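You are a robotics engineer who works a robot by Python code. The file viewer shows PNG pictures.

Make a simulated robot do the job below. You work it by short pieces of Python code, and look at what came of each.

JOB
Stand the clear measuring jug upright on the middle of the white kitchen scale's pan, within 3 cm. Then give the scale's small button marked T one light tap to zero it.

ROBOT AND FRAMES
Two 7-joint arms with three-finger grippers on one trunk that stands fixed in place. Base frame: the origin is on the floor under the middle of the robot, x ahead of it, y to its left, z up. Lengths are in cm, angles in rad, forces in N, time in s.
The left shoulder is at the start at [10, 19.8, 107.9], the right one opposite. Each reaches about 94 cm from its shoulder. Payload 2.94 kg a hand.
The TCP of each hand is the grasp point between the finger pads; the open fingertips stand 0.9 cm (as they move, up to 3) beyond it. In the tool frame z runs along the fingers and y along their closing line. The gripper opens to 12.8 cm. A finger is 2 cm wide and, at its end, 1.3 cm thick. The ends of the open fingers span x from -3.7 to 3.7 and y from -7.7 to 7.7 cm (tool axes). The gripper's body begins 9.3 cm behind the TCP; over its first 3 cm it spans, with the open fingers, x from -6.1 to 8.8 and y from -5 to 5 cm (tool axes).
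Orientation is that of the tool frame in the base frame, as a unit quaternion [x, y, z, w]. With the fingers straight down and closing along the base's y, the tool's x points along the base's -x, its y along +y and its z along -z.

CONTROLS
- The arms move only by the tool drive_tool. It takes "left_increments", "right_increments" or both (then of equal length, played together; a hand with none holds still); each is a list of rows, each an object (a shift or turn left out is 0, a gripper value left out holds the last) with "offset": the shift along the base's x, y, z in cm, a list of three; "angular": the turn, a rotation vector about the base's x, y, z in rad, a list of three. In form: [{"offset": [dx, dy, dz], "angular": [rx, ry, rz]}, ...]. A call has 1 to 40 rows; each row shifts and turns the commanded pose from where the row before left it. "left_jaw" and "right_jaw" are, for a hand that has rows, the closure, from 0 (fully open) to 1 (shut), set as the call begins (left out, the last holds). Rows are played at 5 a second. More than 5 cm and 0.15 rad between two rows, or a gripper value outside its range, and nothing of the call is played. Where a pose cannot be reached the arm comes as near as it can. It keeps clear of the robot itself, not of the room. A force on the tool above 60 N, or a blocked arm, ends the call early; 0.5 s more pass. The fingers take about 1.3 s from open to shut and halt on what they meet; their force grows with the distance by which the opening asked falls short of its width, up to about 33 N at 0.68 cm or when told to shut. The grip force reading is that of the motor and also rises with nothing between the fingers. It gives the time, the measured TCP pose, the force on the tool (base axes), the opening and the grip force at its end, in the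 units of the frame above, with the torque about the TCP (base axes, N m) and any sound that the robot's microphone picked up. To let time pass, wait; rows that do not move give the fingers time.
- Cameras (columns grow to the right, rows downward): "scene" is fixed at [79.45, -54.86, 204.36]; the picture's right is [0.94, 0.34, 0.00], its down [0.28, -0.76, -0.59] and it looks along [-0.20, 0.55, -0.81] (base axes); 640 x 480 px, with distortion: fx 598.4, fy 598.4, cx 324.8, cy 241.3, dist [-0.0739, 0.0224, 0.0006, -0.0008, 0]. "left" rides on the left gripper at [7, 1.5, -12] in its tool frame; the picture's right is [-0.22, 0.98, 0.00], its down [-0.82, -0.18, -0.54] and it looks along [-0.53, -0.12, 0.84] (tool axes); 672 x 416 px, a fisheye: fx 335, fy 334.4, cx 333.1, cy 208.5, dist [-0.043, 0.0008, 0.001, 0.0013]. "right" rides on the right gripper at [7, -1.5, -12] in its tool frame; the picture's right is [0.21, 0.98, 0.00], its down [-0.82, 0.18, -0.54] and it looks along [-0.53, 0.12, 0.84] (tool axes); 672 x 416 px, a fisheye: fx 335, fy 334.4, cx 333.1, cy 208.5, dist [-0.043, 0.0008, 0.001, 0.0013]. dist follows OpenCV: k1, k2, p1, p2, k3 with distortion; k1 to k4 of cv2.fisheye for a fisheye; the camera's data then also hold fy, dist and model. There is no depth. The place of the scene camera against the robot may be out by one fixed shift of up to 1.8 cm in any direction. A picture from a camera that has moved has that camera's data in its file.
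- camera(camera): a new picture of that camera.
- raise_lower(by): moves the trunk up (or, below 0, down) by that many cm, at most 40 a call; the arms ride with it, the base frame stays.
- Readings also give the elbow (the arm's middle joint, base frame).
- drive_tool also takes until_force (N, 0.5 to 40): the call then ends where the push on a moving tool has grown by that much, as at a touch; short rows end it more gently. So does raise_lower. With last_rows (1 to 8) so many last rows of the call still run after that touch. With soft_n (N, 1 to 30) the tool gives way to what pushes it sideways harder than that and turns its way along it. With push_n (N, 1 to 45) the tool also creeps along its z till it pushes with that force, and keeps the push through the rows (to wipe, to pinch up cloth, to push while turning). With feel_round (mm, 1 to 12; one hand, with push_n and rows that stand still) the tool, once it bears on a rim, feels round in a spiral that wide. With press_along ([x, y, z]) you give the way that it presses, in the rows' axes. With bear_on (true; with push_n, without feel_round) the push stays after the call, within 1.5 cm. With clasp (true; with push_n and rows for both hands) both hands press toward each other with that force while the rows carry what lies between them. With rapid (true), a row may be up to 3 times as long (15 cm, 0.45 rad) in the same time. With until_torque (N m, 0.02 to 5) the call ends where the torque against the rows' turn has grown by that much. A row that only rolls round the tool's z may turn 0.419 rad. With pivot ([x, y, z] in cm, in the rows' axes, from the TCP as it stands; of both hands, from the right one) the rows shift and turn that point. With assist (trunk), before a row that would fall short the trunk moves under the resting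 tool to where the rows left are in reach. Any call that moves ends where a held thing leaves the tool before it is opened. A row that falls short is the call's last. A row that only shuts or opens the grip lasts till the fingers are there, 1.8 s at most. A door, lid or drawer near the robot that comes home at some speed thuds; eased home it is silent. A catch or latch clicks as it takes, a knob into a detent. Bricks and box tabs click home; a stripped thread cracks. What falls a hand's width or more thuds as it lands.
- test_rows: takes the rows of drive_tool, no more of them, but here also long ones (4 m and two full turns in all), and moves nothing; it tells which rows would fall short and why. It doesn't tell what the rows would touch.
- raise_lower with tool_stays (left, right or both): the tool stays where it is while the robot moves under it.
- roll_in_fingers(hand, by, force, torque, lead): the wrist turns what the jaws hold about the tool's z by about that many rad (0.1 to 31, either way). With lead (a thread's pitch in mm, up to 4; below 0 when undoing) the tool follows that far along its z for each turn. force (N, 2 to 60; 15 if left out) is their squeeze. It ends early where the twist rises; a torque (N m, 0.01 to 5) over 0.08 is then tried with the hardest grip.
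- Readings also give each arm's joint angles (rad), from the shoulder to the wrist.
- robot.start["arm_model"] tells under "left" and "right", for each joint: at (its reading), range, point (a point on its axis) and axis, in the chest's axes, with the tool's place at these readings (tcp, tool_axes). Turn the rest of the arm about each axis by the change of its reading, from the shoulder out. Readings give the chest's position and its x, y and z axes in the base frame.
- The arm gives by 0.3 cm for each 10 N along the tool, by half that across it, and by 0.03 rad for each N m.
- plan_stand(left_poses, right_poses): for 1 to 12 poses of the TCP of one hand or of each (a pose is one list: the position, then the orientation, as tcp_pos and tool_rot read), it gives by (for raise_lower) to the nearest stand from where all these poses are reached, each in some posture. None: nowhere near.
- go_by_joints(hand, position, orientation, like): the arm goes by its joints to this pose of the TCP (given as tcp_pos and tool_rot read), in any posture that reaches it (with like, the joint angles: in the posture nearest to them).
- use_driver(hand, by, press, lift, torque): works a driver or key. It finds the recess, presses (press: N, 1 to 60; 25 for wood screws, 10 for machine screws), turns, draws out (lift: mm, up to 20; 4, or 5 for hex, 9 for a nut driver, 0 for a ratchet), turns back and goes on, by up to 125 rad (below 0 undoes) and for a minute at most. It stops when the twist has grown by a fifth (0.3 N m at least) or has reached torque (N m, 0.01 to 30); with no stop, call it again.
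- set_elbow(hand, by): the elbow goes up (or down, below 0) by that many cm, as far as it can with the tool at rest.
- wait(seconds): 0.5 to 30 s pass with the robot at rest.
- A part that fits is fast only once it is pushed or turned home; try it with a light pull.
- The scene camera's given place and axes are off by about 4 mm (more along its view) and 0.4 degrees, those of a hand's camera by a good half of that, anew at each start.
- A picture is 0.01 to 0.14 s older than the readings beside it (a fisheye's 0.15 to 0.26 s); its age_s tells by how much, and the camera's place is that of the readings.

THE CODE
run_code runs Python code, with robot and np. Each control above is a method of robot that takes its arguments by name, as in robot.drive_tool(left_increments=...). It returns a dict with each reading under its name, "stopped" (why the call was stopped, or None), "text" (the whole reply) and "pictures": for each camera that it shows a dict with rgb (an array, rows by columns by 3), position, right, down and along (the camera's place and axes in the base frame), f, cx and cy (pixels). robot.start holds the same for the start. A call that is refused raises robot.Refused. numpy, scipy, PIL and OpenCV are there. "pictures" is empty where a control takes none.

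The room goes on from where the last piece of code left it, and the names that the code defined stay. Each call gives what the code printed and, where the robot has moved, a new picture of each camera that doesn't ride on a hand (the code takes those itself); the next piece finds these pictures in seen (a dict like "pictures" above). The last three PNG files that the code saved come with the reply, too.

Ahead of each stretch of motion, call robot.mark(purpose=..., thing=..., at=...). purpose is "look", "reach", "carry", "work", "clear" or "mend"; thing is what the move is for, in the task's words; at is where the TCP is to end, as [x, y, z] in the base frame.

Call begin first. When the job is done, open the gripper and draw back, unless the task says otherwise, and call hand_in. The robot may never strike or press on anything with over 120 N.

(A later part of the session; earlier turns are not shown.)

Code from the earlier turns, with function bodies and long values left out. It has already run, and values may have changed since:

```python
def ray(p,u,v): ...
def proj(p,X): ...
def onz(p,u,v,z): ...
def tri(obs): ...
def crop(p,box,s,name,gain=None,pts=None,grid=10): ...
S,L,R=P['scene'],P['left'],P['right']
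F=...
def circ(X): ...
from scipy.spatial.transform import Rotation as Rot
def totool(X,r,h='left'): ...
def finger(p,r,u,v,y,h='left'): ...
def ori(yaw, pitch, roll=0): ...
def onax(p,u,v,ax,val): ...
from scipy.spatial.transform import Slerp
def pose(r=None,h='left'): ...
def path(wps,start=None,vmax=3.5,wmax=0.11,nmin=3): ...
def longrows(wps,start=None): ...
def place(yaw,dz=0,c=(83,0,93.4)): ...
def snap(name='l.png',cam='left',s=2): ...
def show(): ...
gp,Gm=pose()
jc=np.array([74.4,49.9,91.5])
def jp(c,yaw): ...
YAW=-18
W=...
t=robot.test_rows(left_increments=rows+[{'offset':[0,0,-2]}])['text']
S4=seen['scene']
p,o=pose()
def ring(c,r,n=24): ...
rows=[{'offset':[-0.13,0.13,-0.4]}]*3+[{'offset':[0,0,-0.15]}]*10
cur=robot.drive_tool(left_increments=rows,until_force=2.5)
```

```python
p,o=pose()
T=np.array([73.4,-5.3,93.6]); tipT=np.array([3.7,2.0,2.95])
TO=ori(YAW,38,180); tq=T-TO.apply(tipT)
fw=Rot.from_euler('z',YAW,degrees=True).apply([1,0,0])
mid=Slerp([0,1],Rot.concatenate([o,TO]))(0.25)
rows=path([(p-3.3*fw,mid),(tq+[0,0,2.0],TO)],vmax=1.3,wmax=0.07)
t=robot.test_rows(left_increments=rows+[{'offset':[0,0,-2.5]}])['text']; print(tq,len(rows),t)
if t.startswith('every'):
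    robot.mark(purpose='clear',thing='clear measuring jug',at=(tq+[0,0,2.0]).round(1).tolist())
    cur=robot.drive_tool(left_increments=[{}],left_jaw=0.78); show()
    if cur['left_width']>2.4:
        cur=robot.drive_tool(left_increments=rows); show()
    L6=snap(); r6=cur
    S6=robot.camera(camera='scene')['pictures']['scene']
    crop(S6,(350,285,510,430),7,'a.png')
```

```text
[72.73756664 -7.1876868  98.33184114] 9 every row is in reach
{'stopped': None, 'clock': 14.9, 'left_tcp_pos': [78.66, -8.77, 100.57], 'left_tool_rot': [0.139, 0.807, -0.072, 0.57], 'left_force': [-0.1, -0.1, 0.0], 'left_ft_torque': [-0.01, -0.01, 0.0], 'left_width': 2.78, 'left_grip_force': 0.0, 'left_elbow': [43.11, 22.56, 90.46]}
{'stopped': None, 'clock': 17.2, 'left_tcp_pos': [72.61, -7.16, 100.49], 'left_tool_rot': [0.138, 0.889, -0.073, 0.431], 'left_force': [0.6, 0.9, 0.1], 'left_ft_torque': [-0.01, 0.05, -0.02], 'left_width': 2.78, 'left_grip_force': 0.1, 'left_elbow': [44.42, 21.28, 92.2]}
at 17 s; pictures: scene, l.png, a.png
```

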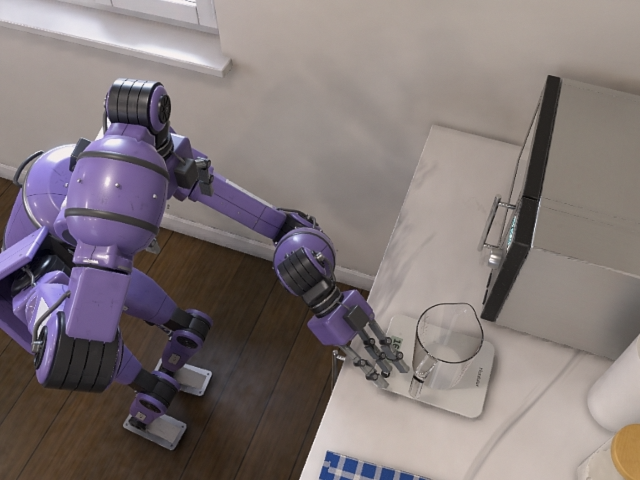

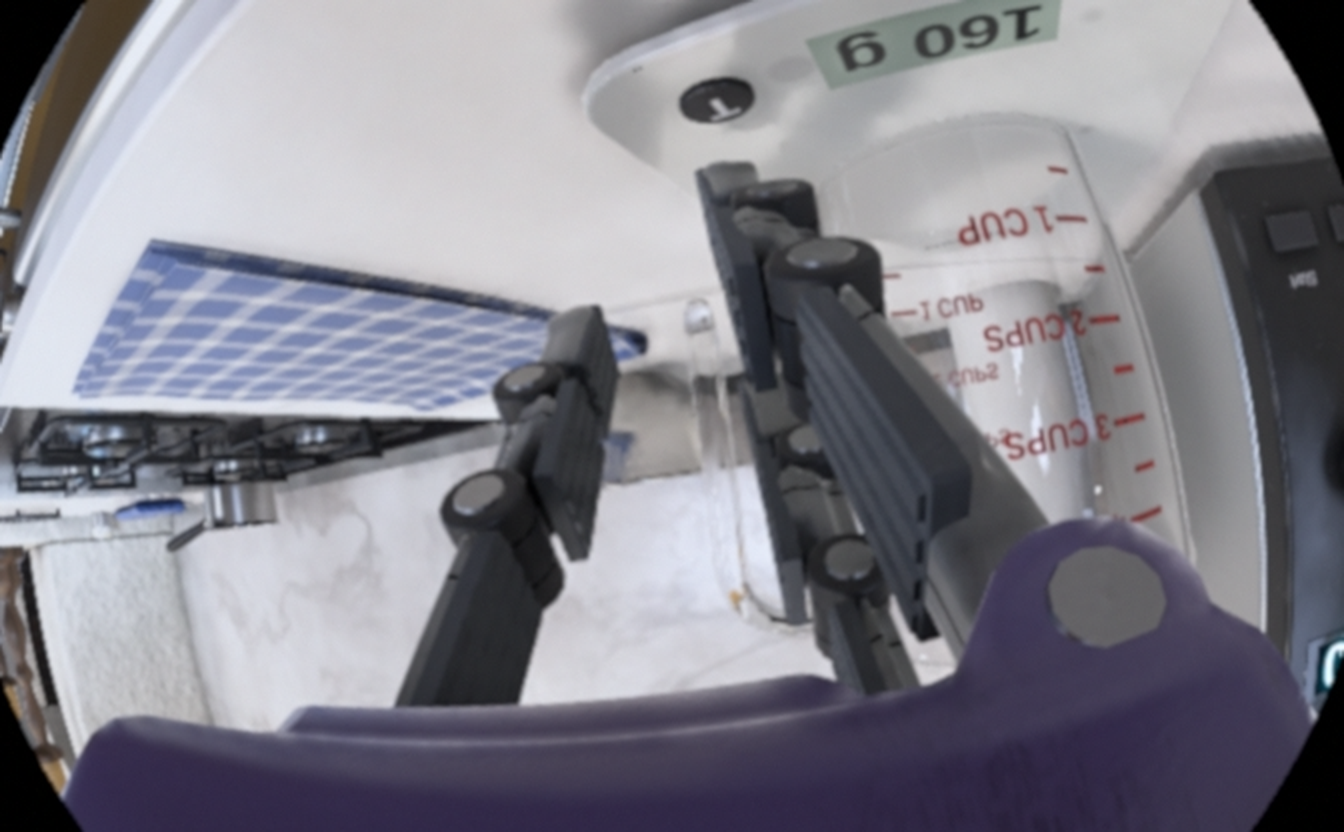

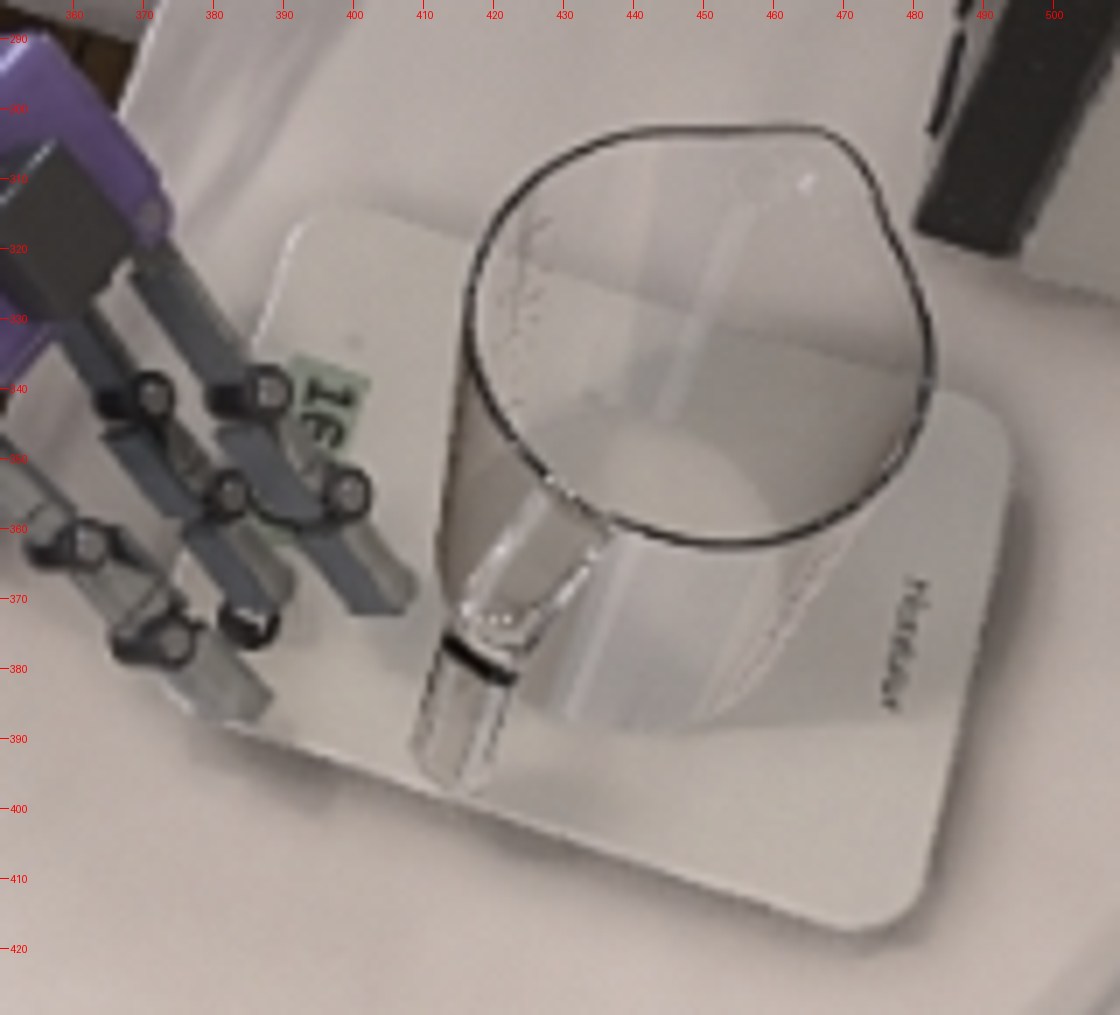

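```python
rim=[(416.3,330),(418,320),(424,310.3),(432,305.3),(418,340),(423,348),(430,354.5),(440,360),(452,362.4),(463,361.2),(472,356.5),(479,349),(482.4,338)]
print('jug',circ(np.array([onz(S6,*q,108.0) for q in rim])))
print(tri([(L6,358.5,51.5),(L,222.2,269),(R,284.4,287.2)]))
print(tri([(L6,358.5,51.5),(L,222.2,269),(R,284.4,287.2),(S,385,373.1)]))
print(tri([(L6,358.5,51.5),(S,385,373.1)]))
for k,q in [('d4',(403,20.5)),('d3',(415.5,44.5)),('d2',(528.5,20))]:
    print(k,tri([(L6,*q),(L,*F[k][1]),(R,*F[k][2])]),tri([(L6,*q),(S,*F[k][0])]))
p,o=pose()
print('tip model',p+o.apply(tipT))
print('tip inner corner',tri([(L6,348,86),(S6,382.5,371)]),'upper',tri([(L6,298.5,153),(S6,381.8,384)]))
pts=[p+o.apply(x) for x in [(3.7,1.39,2.95),(3.7,2.69,2.95),(1.7,1.39,2.95),(1.7,2.69,2.95),(-3.7,1.39,2.95),(-1.7,1.39,2.95),(-1,-1.39,2.95)]]
crop(L6,(320,20,430,130),9,'a.png',pts=proj(L6,pts+[T]))
crop(S6,(360,340,420,400),15,'b.png',pts=proj(S6,pts+[T]))
```

```text
jug (array([83.35, -0.2 ]), np.float64(6.01), np.float64(0.034))
(array([73.28777116, -5.10623908, 93.88467822]), [0.24936262309180893, 0.1677135699531459, 0.21378453890279922])
(array([73.87801415, -5.27768276, 93.40117442]), [0.2631766931201812, 0.3992879162425179, 0.08625774677920751, 0.1555574528130584])
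(array([74.07193575, -5.15739655, 93.31013704]), [0.10158620677696212, 0.10158620677697285])
d4 (array([72.04445297, -2.52678251, 93.85524899]), [0.21809108097343313, 0.15829694454327958, 0.266239250536131]) (array([72.84374326, -2.51174688, 93.16141113]), [0.15471864595815357, 0.15471864595815663])
d3 (array([74.34782253, -2.53634732, 93.87841428]), [0.2621641185209121, 0.09775274567264705, 0.22948574877618308]) (array([75.19058569, -2.49276295, 93.19641638]), [0.17170242240463532, 0.17170242240463437])
d2 (array([74.13845785,  3.40307625, 94.05939948]), [0.1675208387776334, 0.057972949513780715, 0.21548664979275034]) (array([75.1865574 ,  3.67106165, 93.17640114]), [0.2823747874553825, 0.28237478745537276])
tip model [73.24136773 -5.31621282 95.73665132]
tip inner corner (array([73.56217354, -5.83926243, 95.30630728]), [0.055524752697110026, 0.055524752697116014]) upper (array([74.35747159, -9.373694  , 97.52112709]), [0.09511300315772811, 0.09511300315771494])
at 17 s; pictures: a.png, b.png
```

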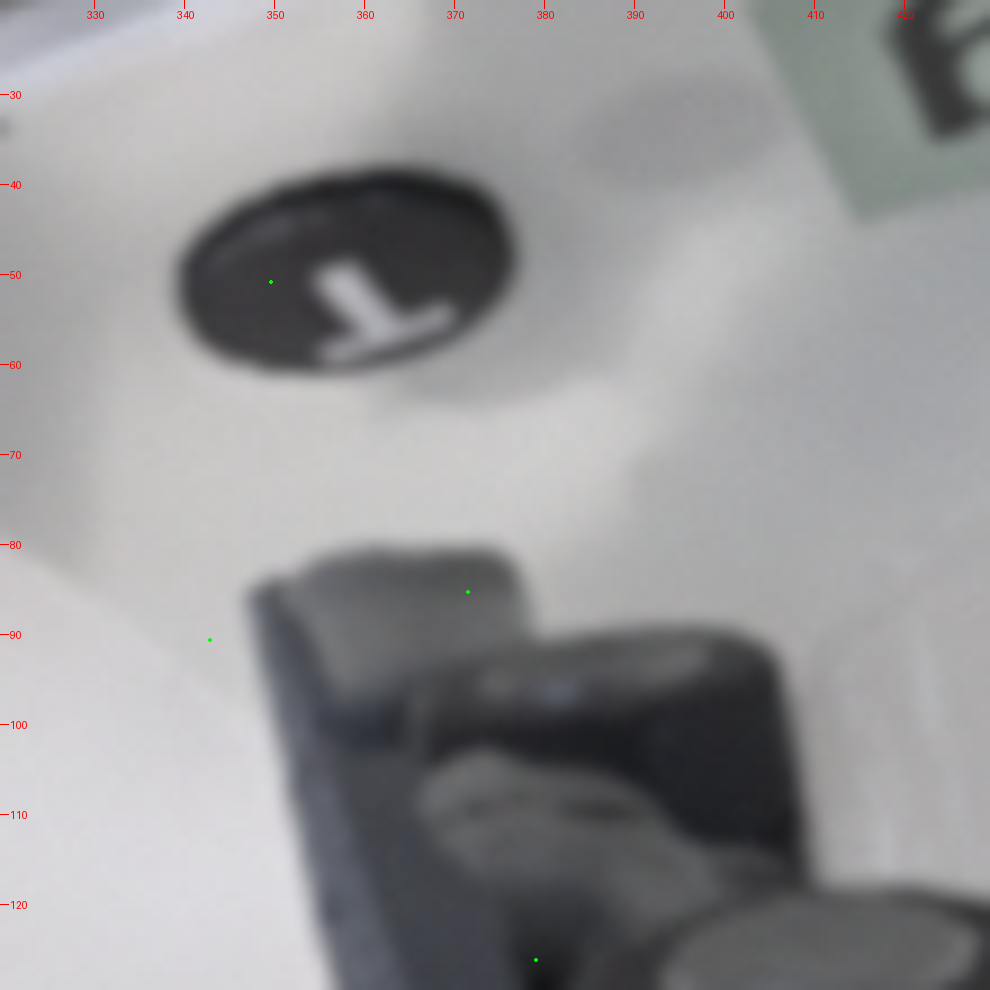

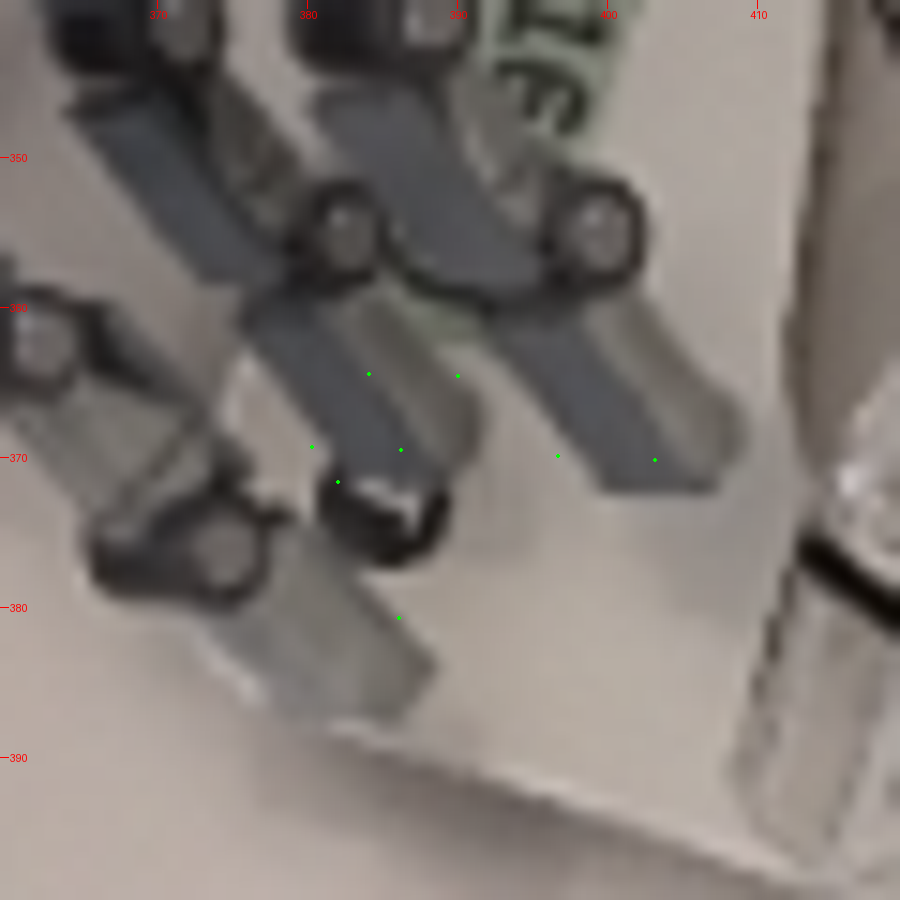

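```python
p,o=pose()
robot.mark(purpose='work',thing="scale's button marked T",at=(p+[0.35,0.06,-2.0]).round(1).tolist())
rows=[{'offset':[0.12,0.02,-0.5]}]*3+[{'offset':[0,0,-0.08]}]*16+[{'offset':[0,0,1.0]},{'offset':[-0.4,0.1,1.2]}]
cur=robot.drive_tool(left_increments=rows,until_force=2.5,last_rows=2)
show(); L7=snap()
```

```text
{'stopped': None, 'clock': 20.5, 'left_tcp_pos': [72.5, -6.94, 100.73], 'left_tool_rot': [0.138, 0.889, -0.073, 0.431], 'left_force': [0.1, 0.2, 0.8], 'left_ft_torque': [-0.01, 0.02, 0.02], 'left_width': 2.78, 'left_grip_force': 0.1, 'left_elbow': [44.48, 21.15, 92.15]}
>> a touch in row 10; it went on from row 20
>> heard: click
at 20 s; pictures: scene, l.png
```

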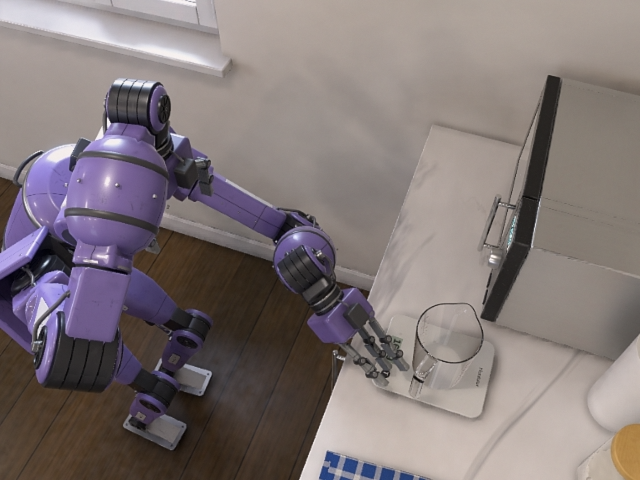

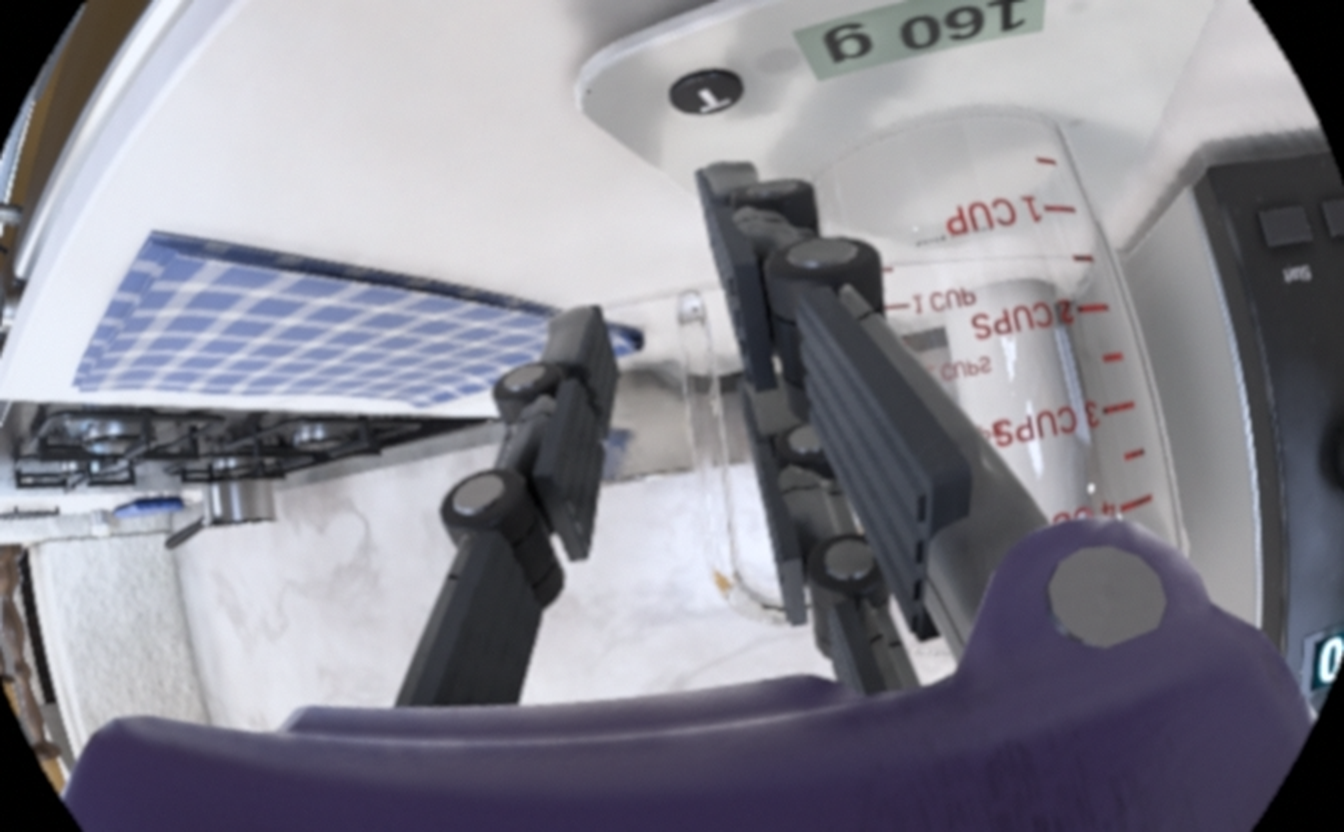

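```python
cur=robot.wait(seconds=1.5); show(); L8=snap()
```

```text
{'stopped': None, 'clock': 22.0, 'left_tcp_pos': [72.48, -6.94, 100.77], 'left_tool_rot': [0.138, 0.889, -0.073, 0.431], 'left_force': [-0.5, 0.5, 0.1], 'left_ft_torque': [0.01, 0.02, 0.0], 'left_width': 2.78, 'left_grip_force': 0.0, 'left_elbow': [44.48, 21.15, 92.15]}
at 22 s; pictures: scene, l.png
```

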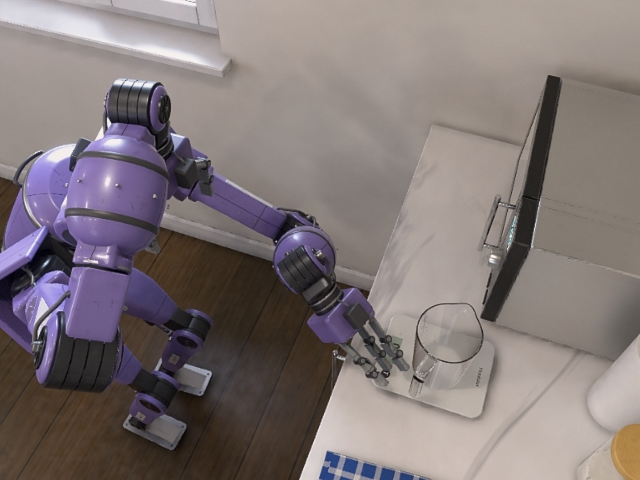

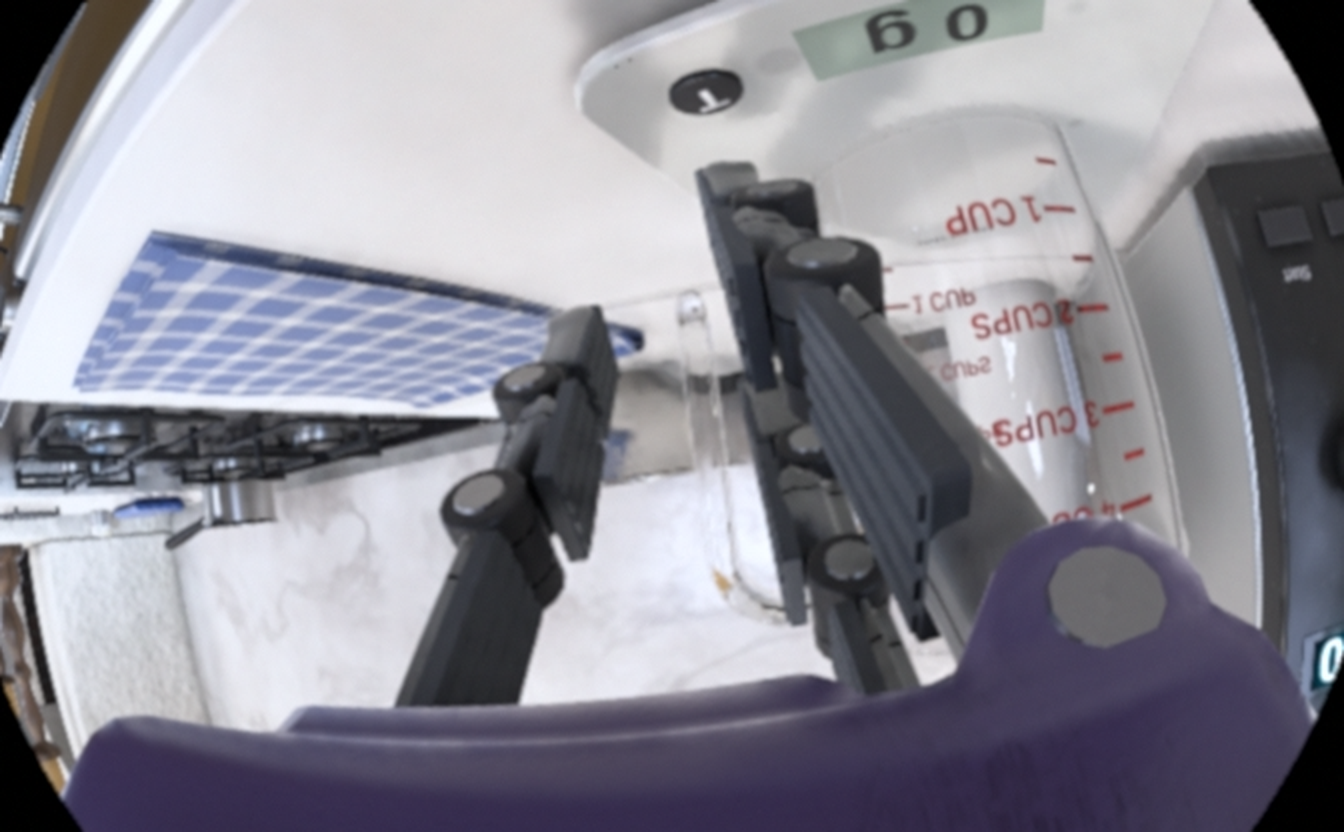

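```python
p,o=pose()
end=np.array([58,4,106.])
rows=path([(p-6*fw+[0,0,3],o),(end,ori(YAW,30,180))],vmax=3)
t=robot.test_rows(left_increments=rows)['text']; print(t)
if t.startswith('every'):
    robot.mark(purpose='clear',thing='white kitchen scale',at=end.tolist())
    cur=robot.drive_tool(left_increments=rows,left_jaw=0.0); show()
    L9=snap()
    S9=robot.camera(camera='scene')['pictures']['scene']
    crop(S9,(350,285,510,430),7,'a.png',pts=proj(S9,ring([83.35,-0.2,108],6.0)+ring([83.35,-0.2,93.4],4.9)+[np.array([82.7,0,93.4])]))
```

```text
every row is in reach
{'stopped': None, 'clock': 24.4, 'left_tcp_pos': [58.23, 4.21, 105.97], 'left_tool_rot': [0.138, 0.855, -0.077, 0.494], 'left_force': [0.2, 0.3, -0.1], 'left_ft_torque': [0.0, 0.01, 0.01], 'left_width': 12.81, 'left_grip_force': 0.0, 'left_elbow': [41.55, 36.65, 97.27]}
at 24 s; pictures: scene, l.png, a.png
```

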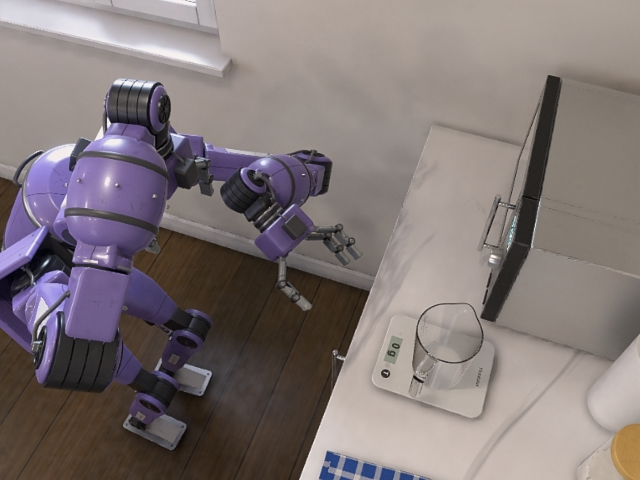

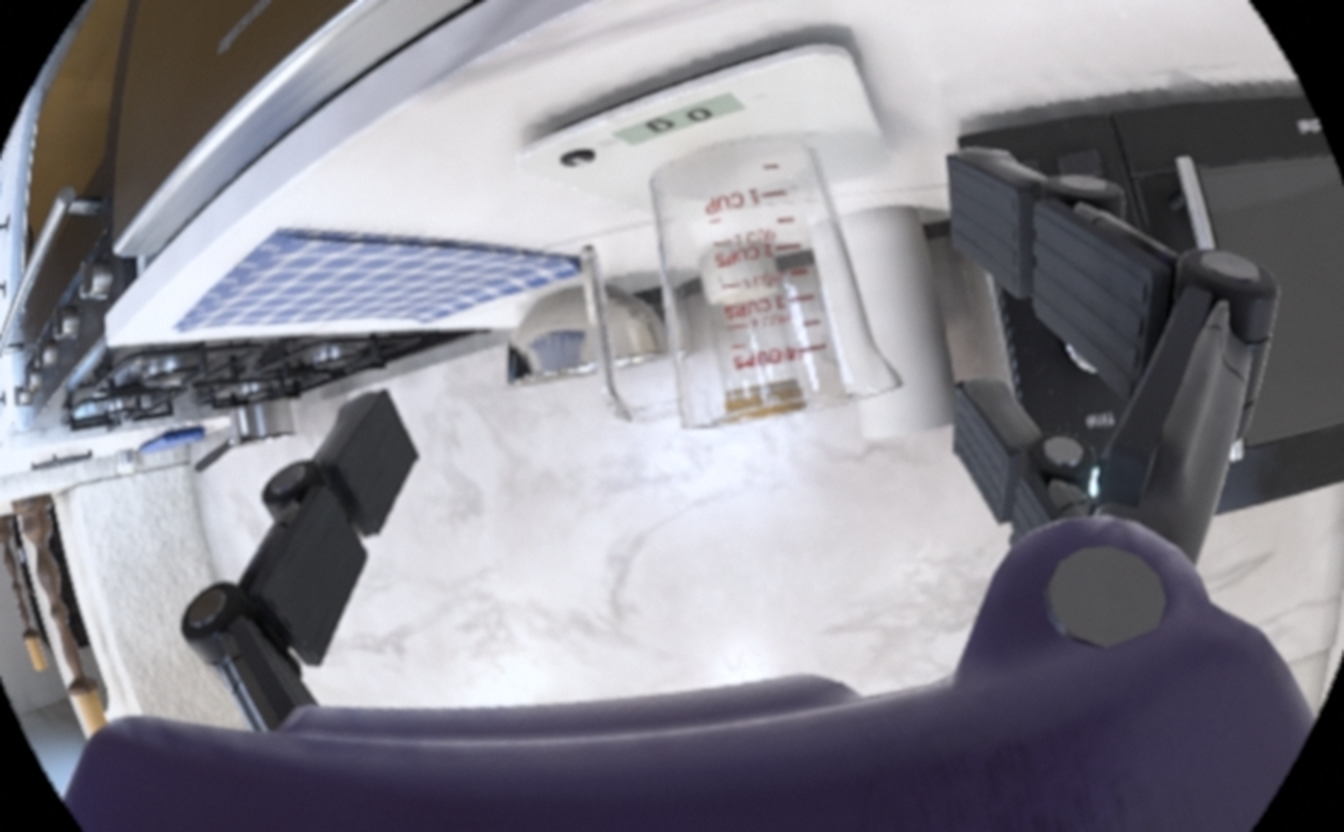

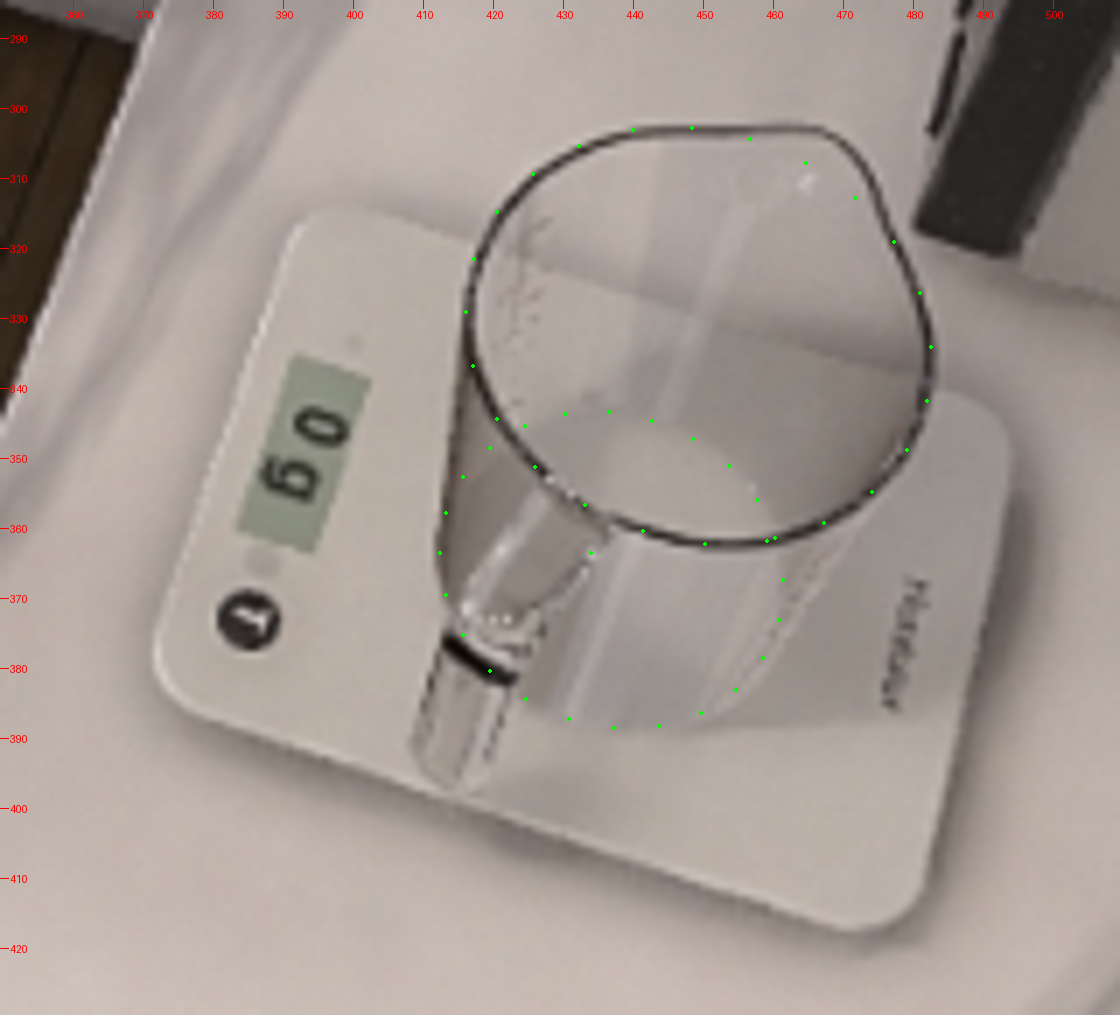

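Request:
hand_in()

```text
Handed in.
```

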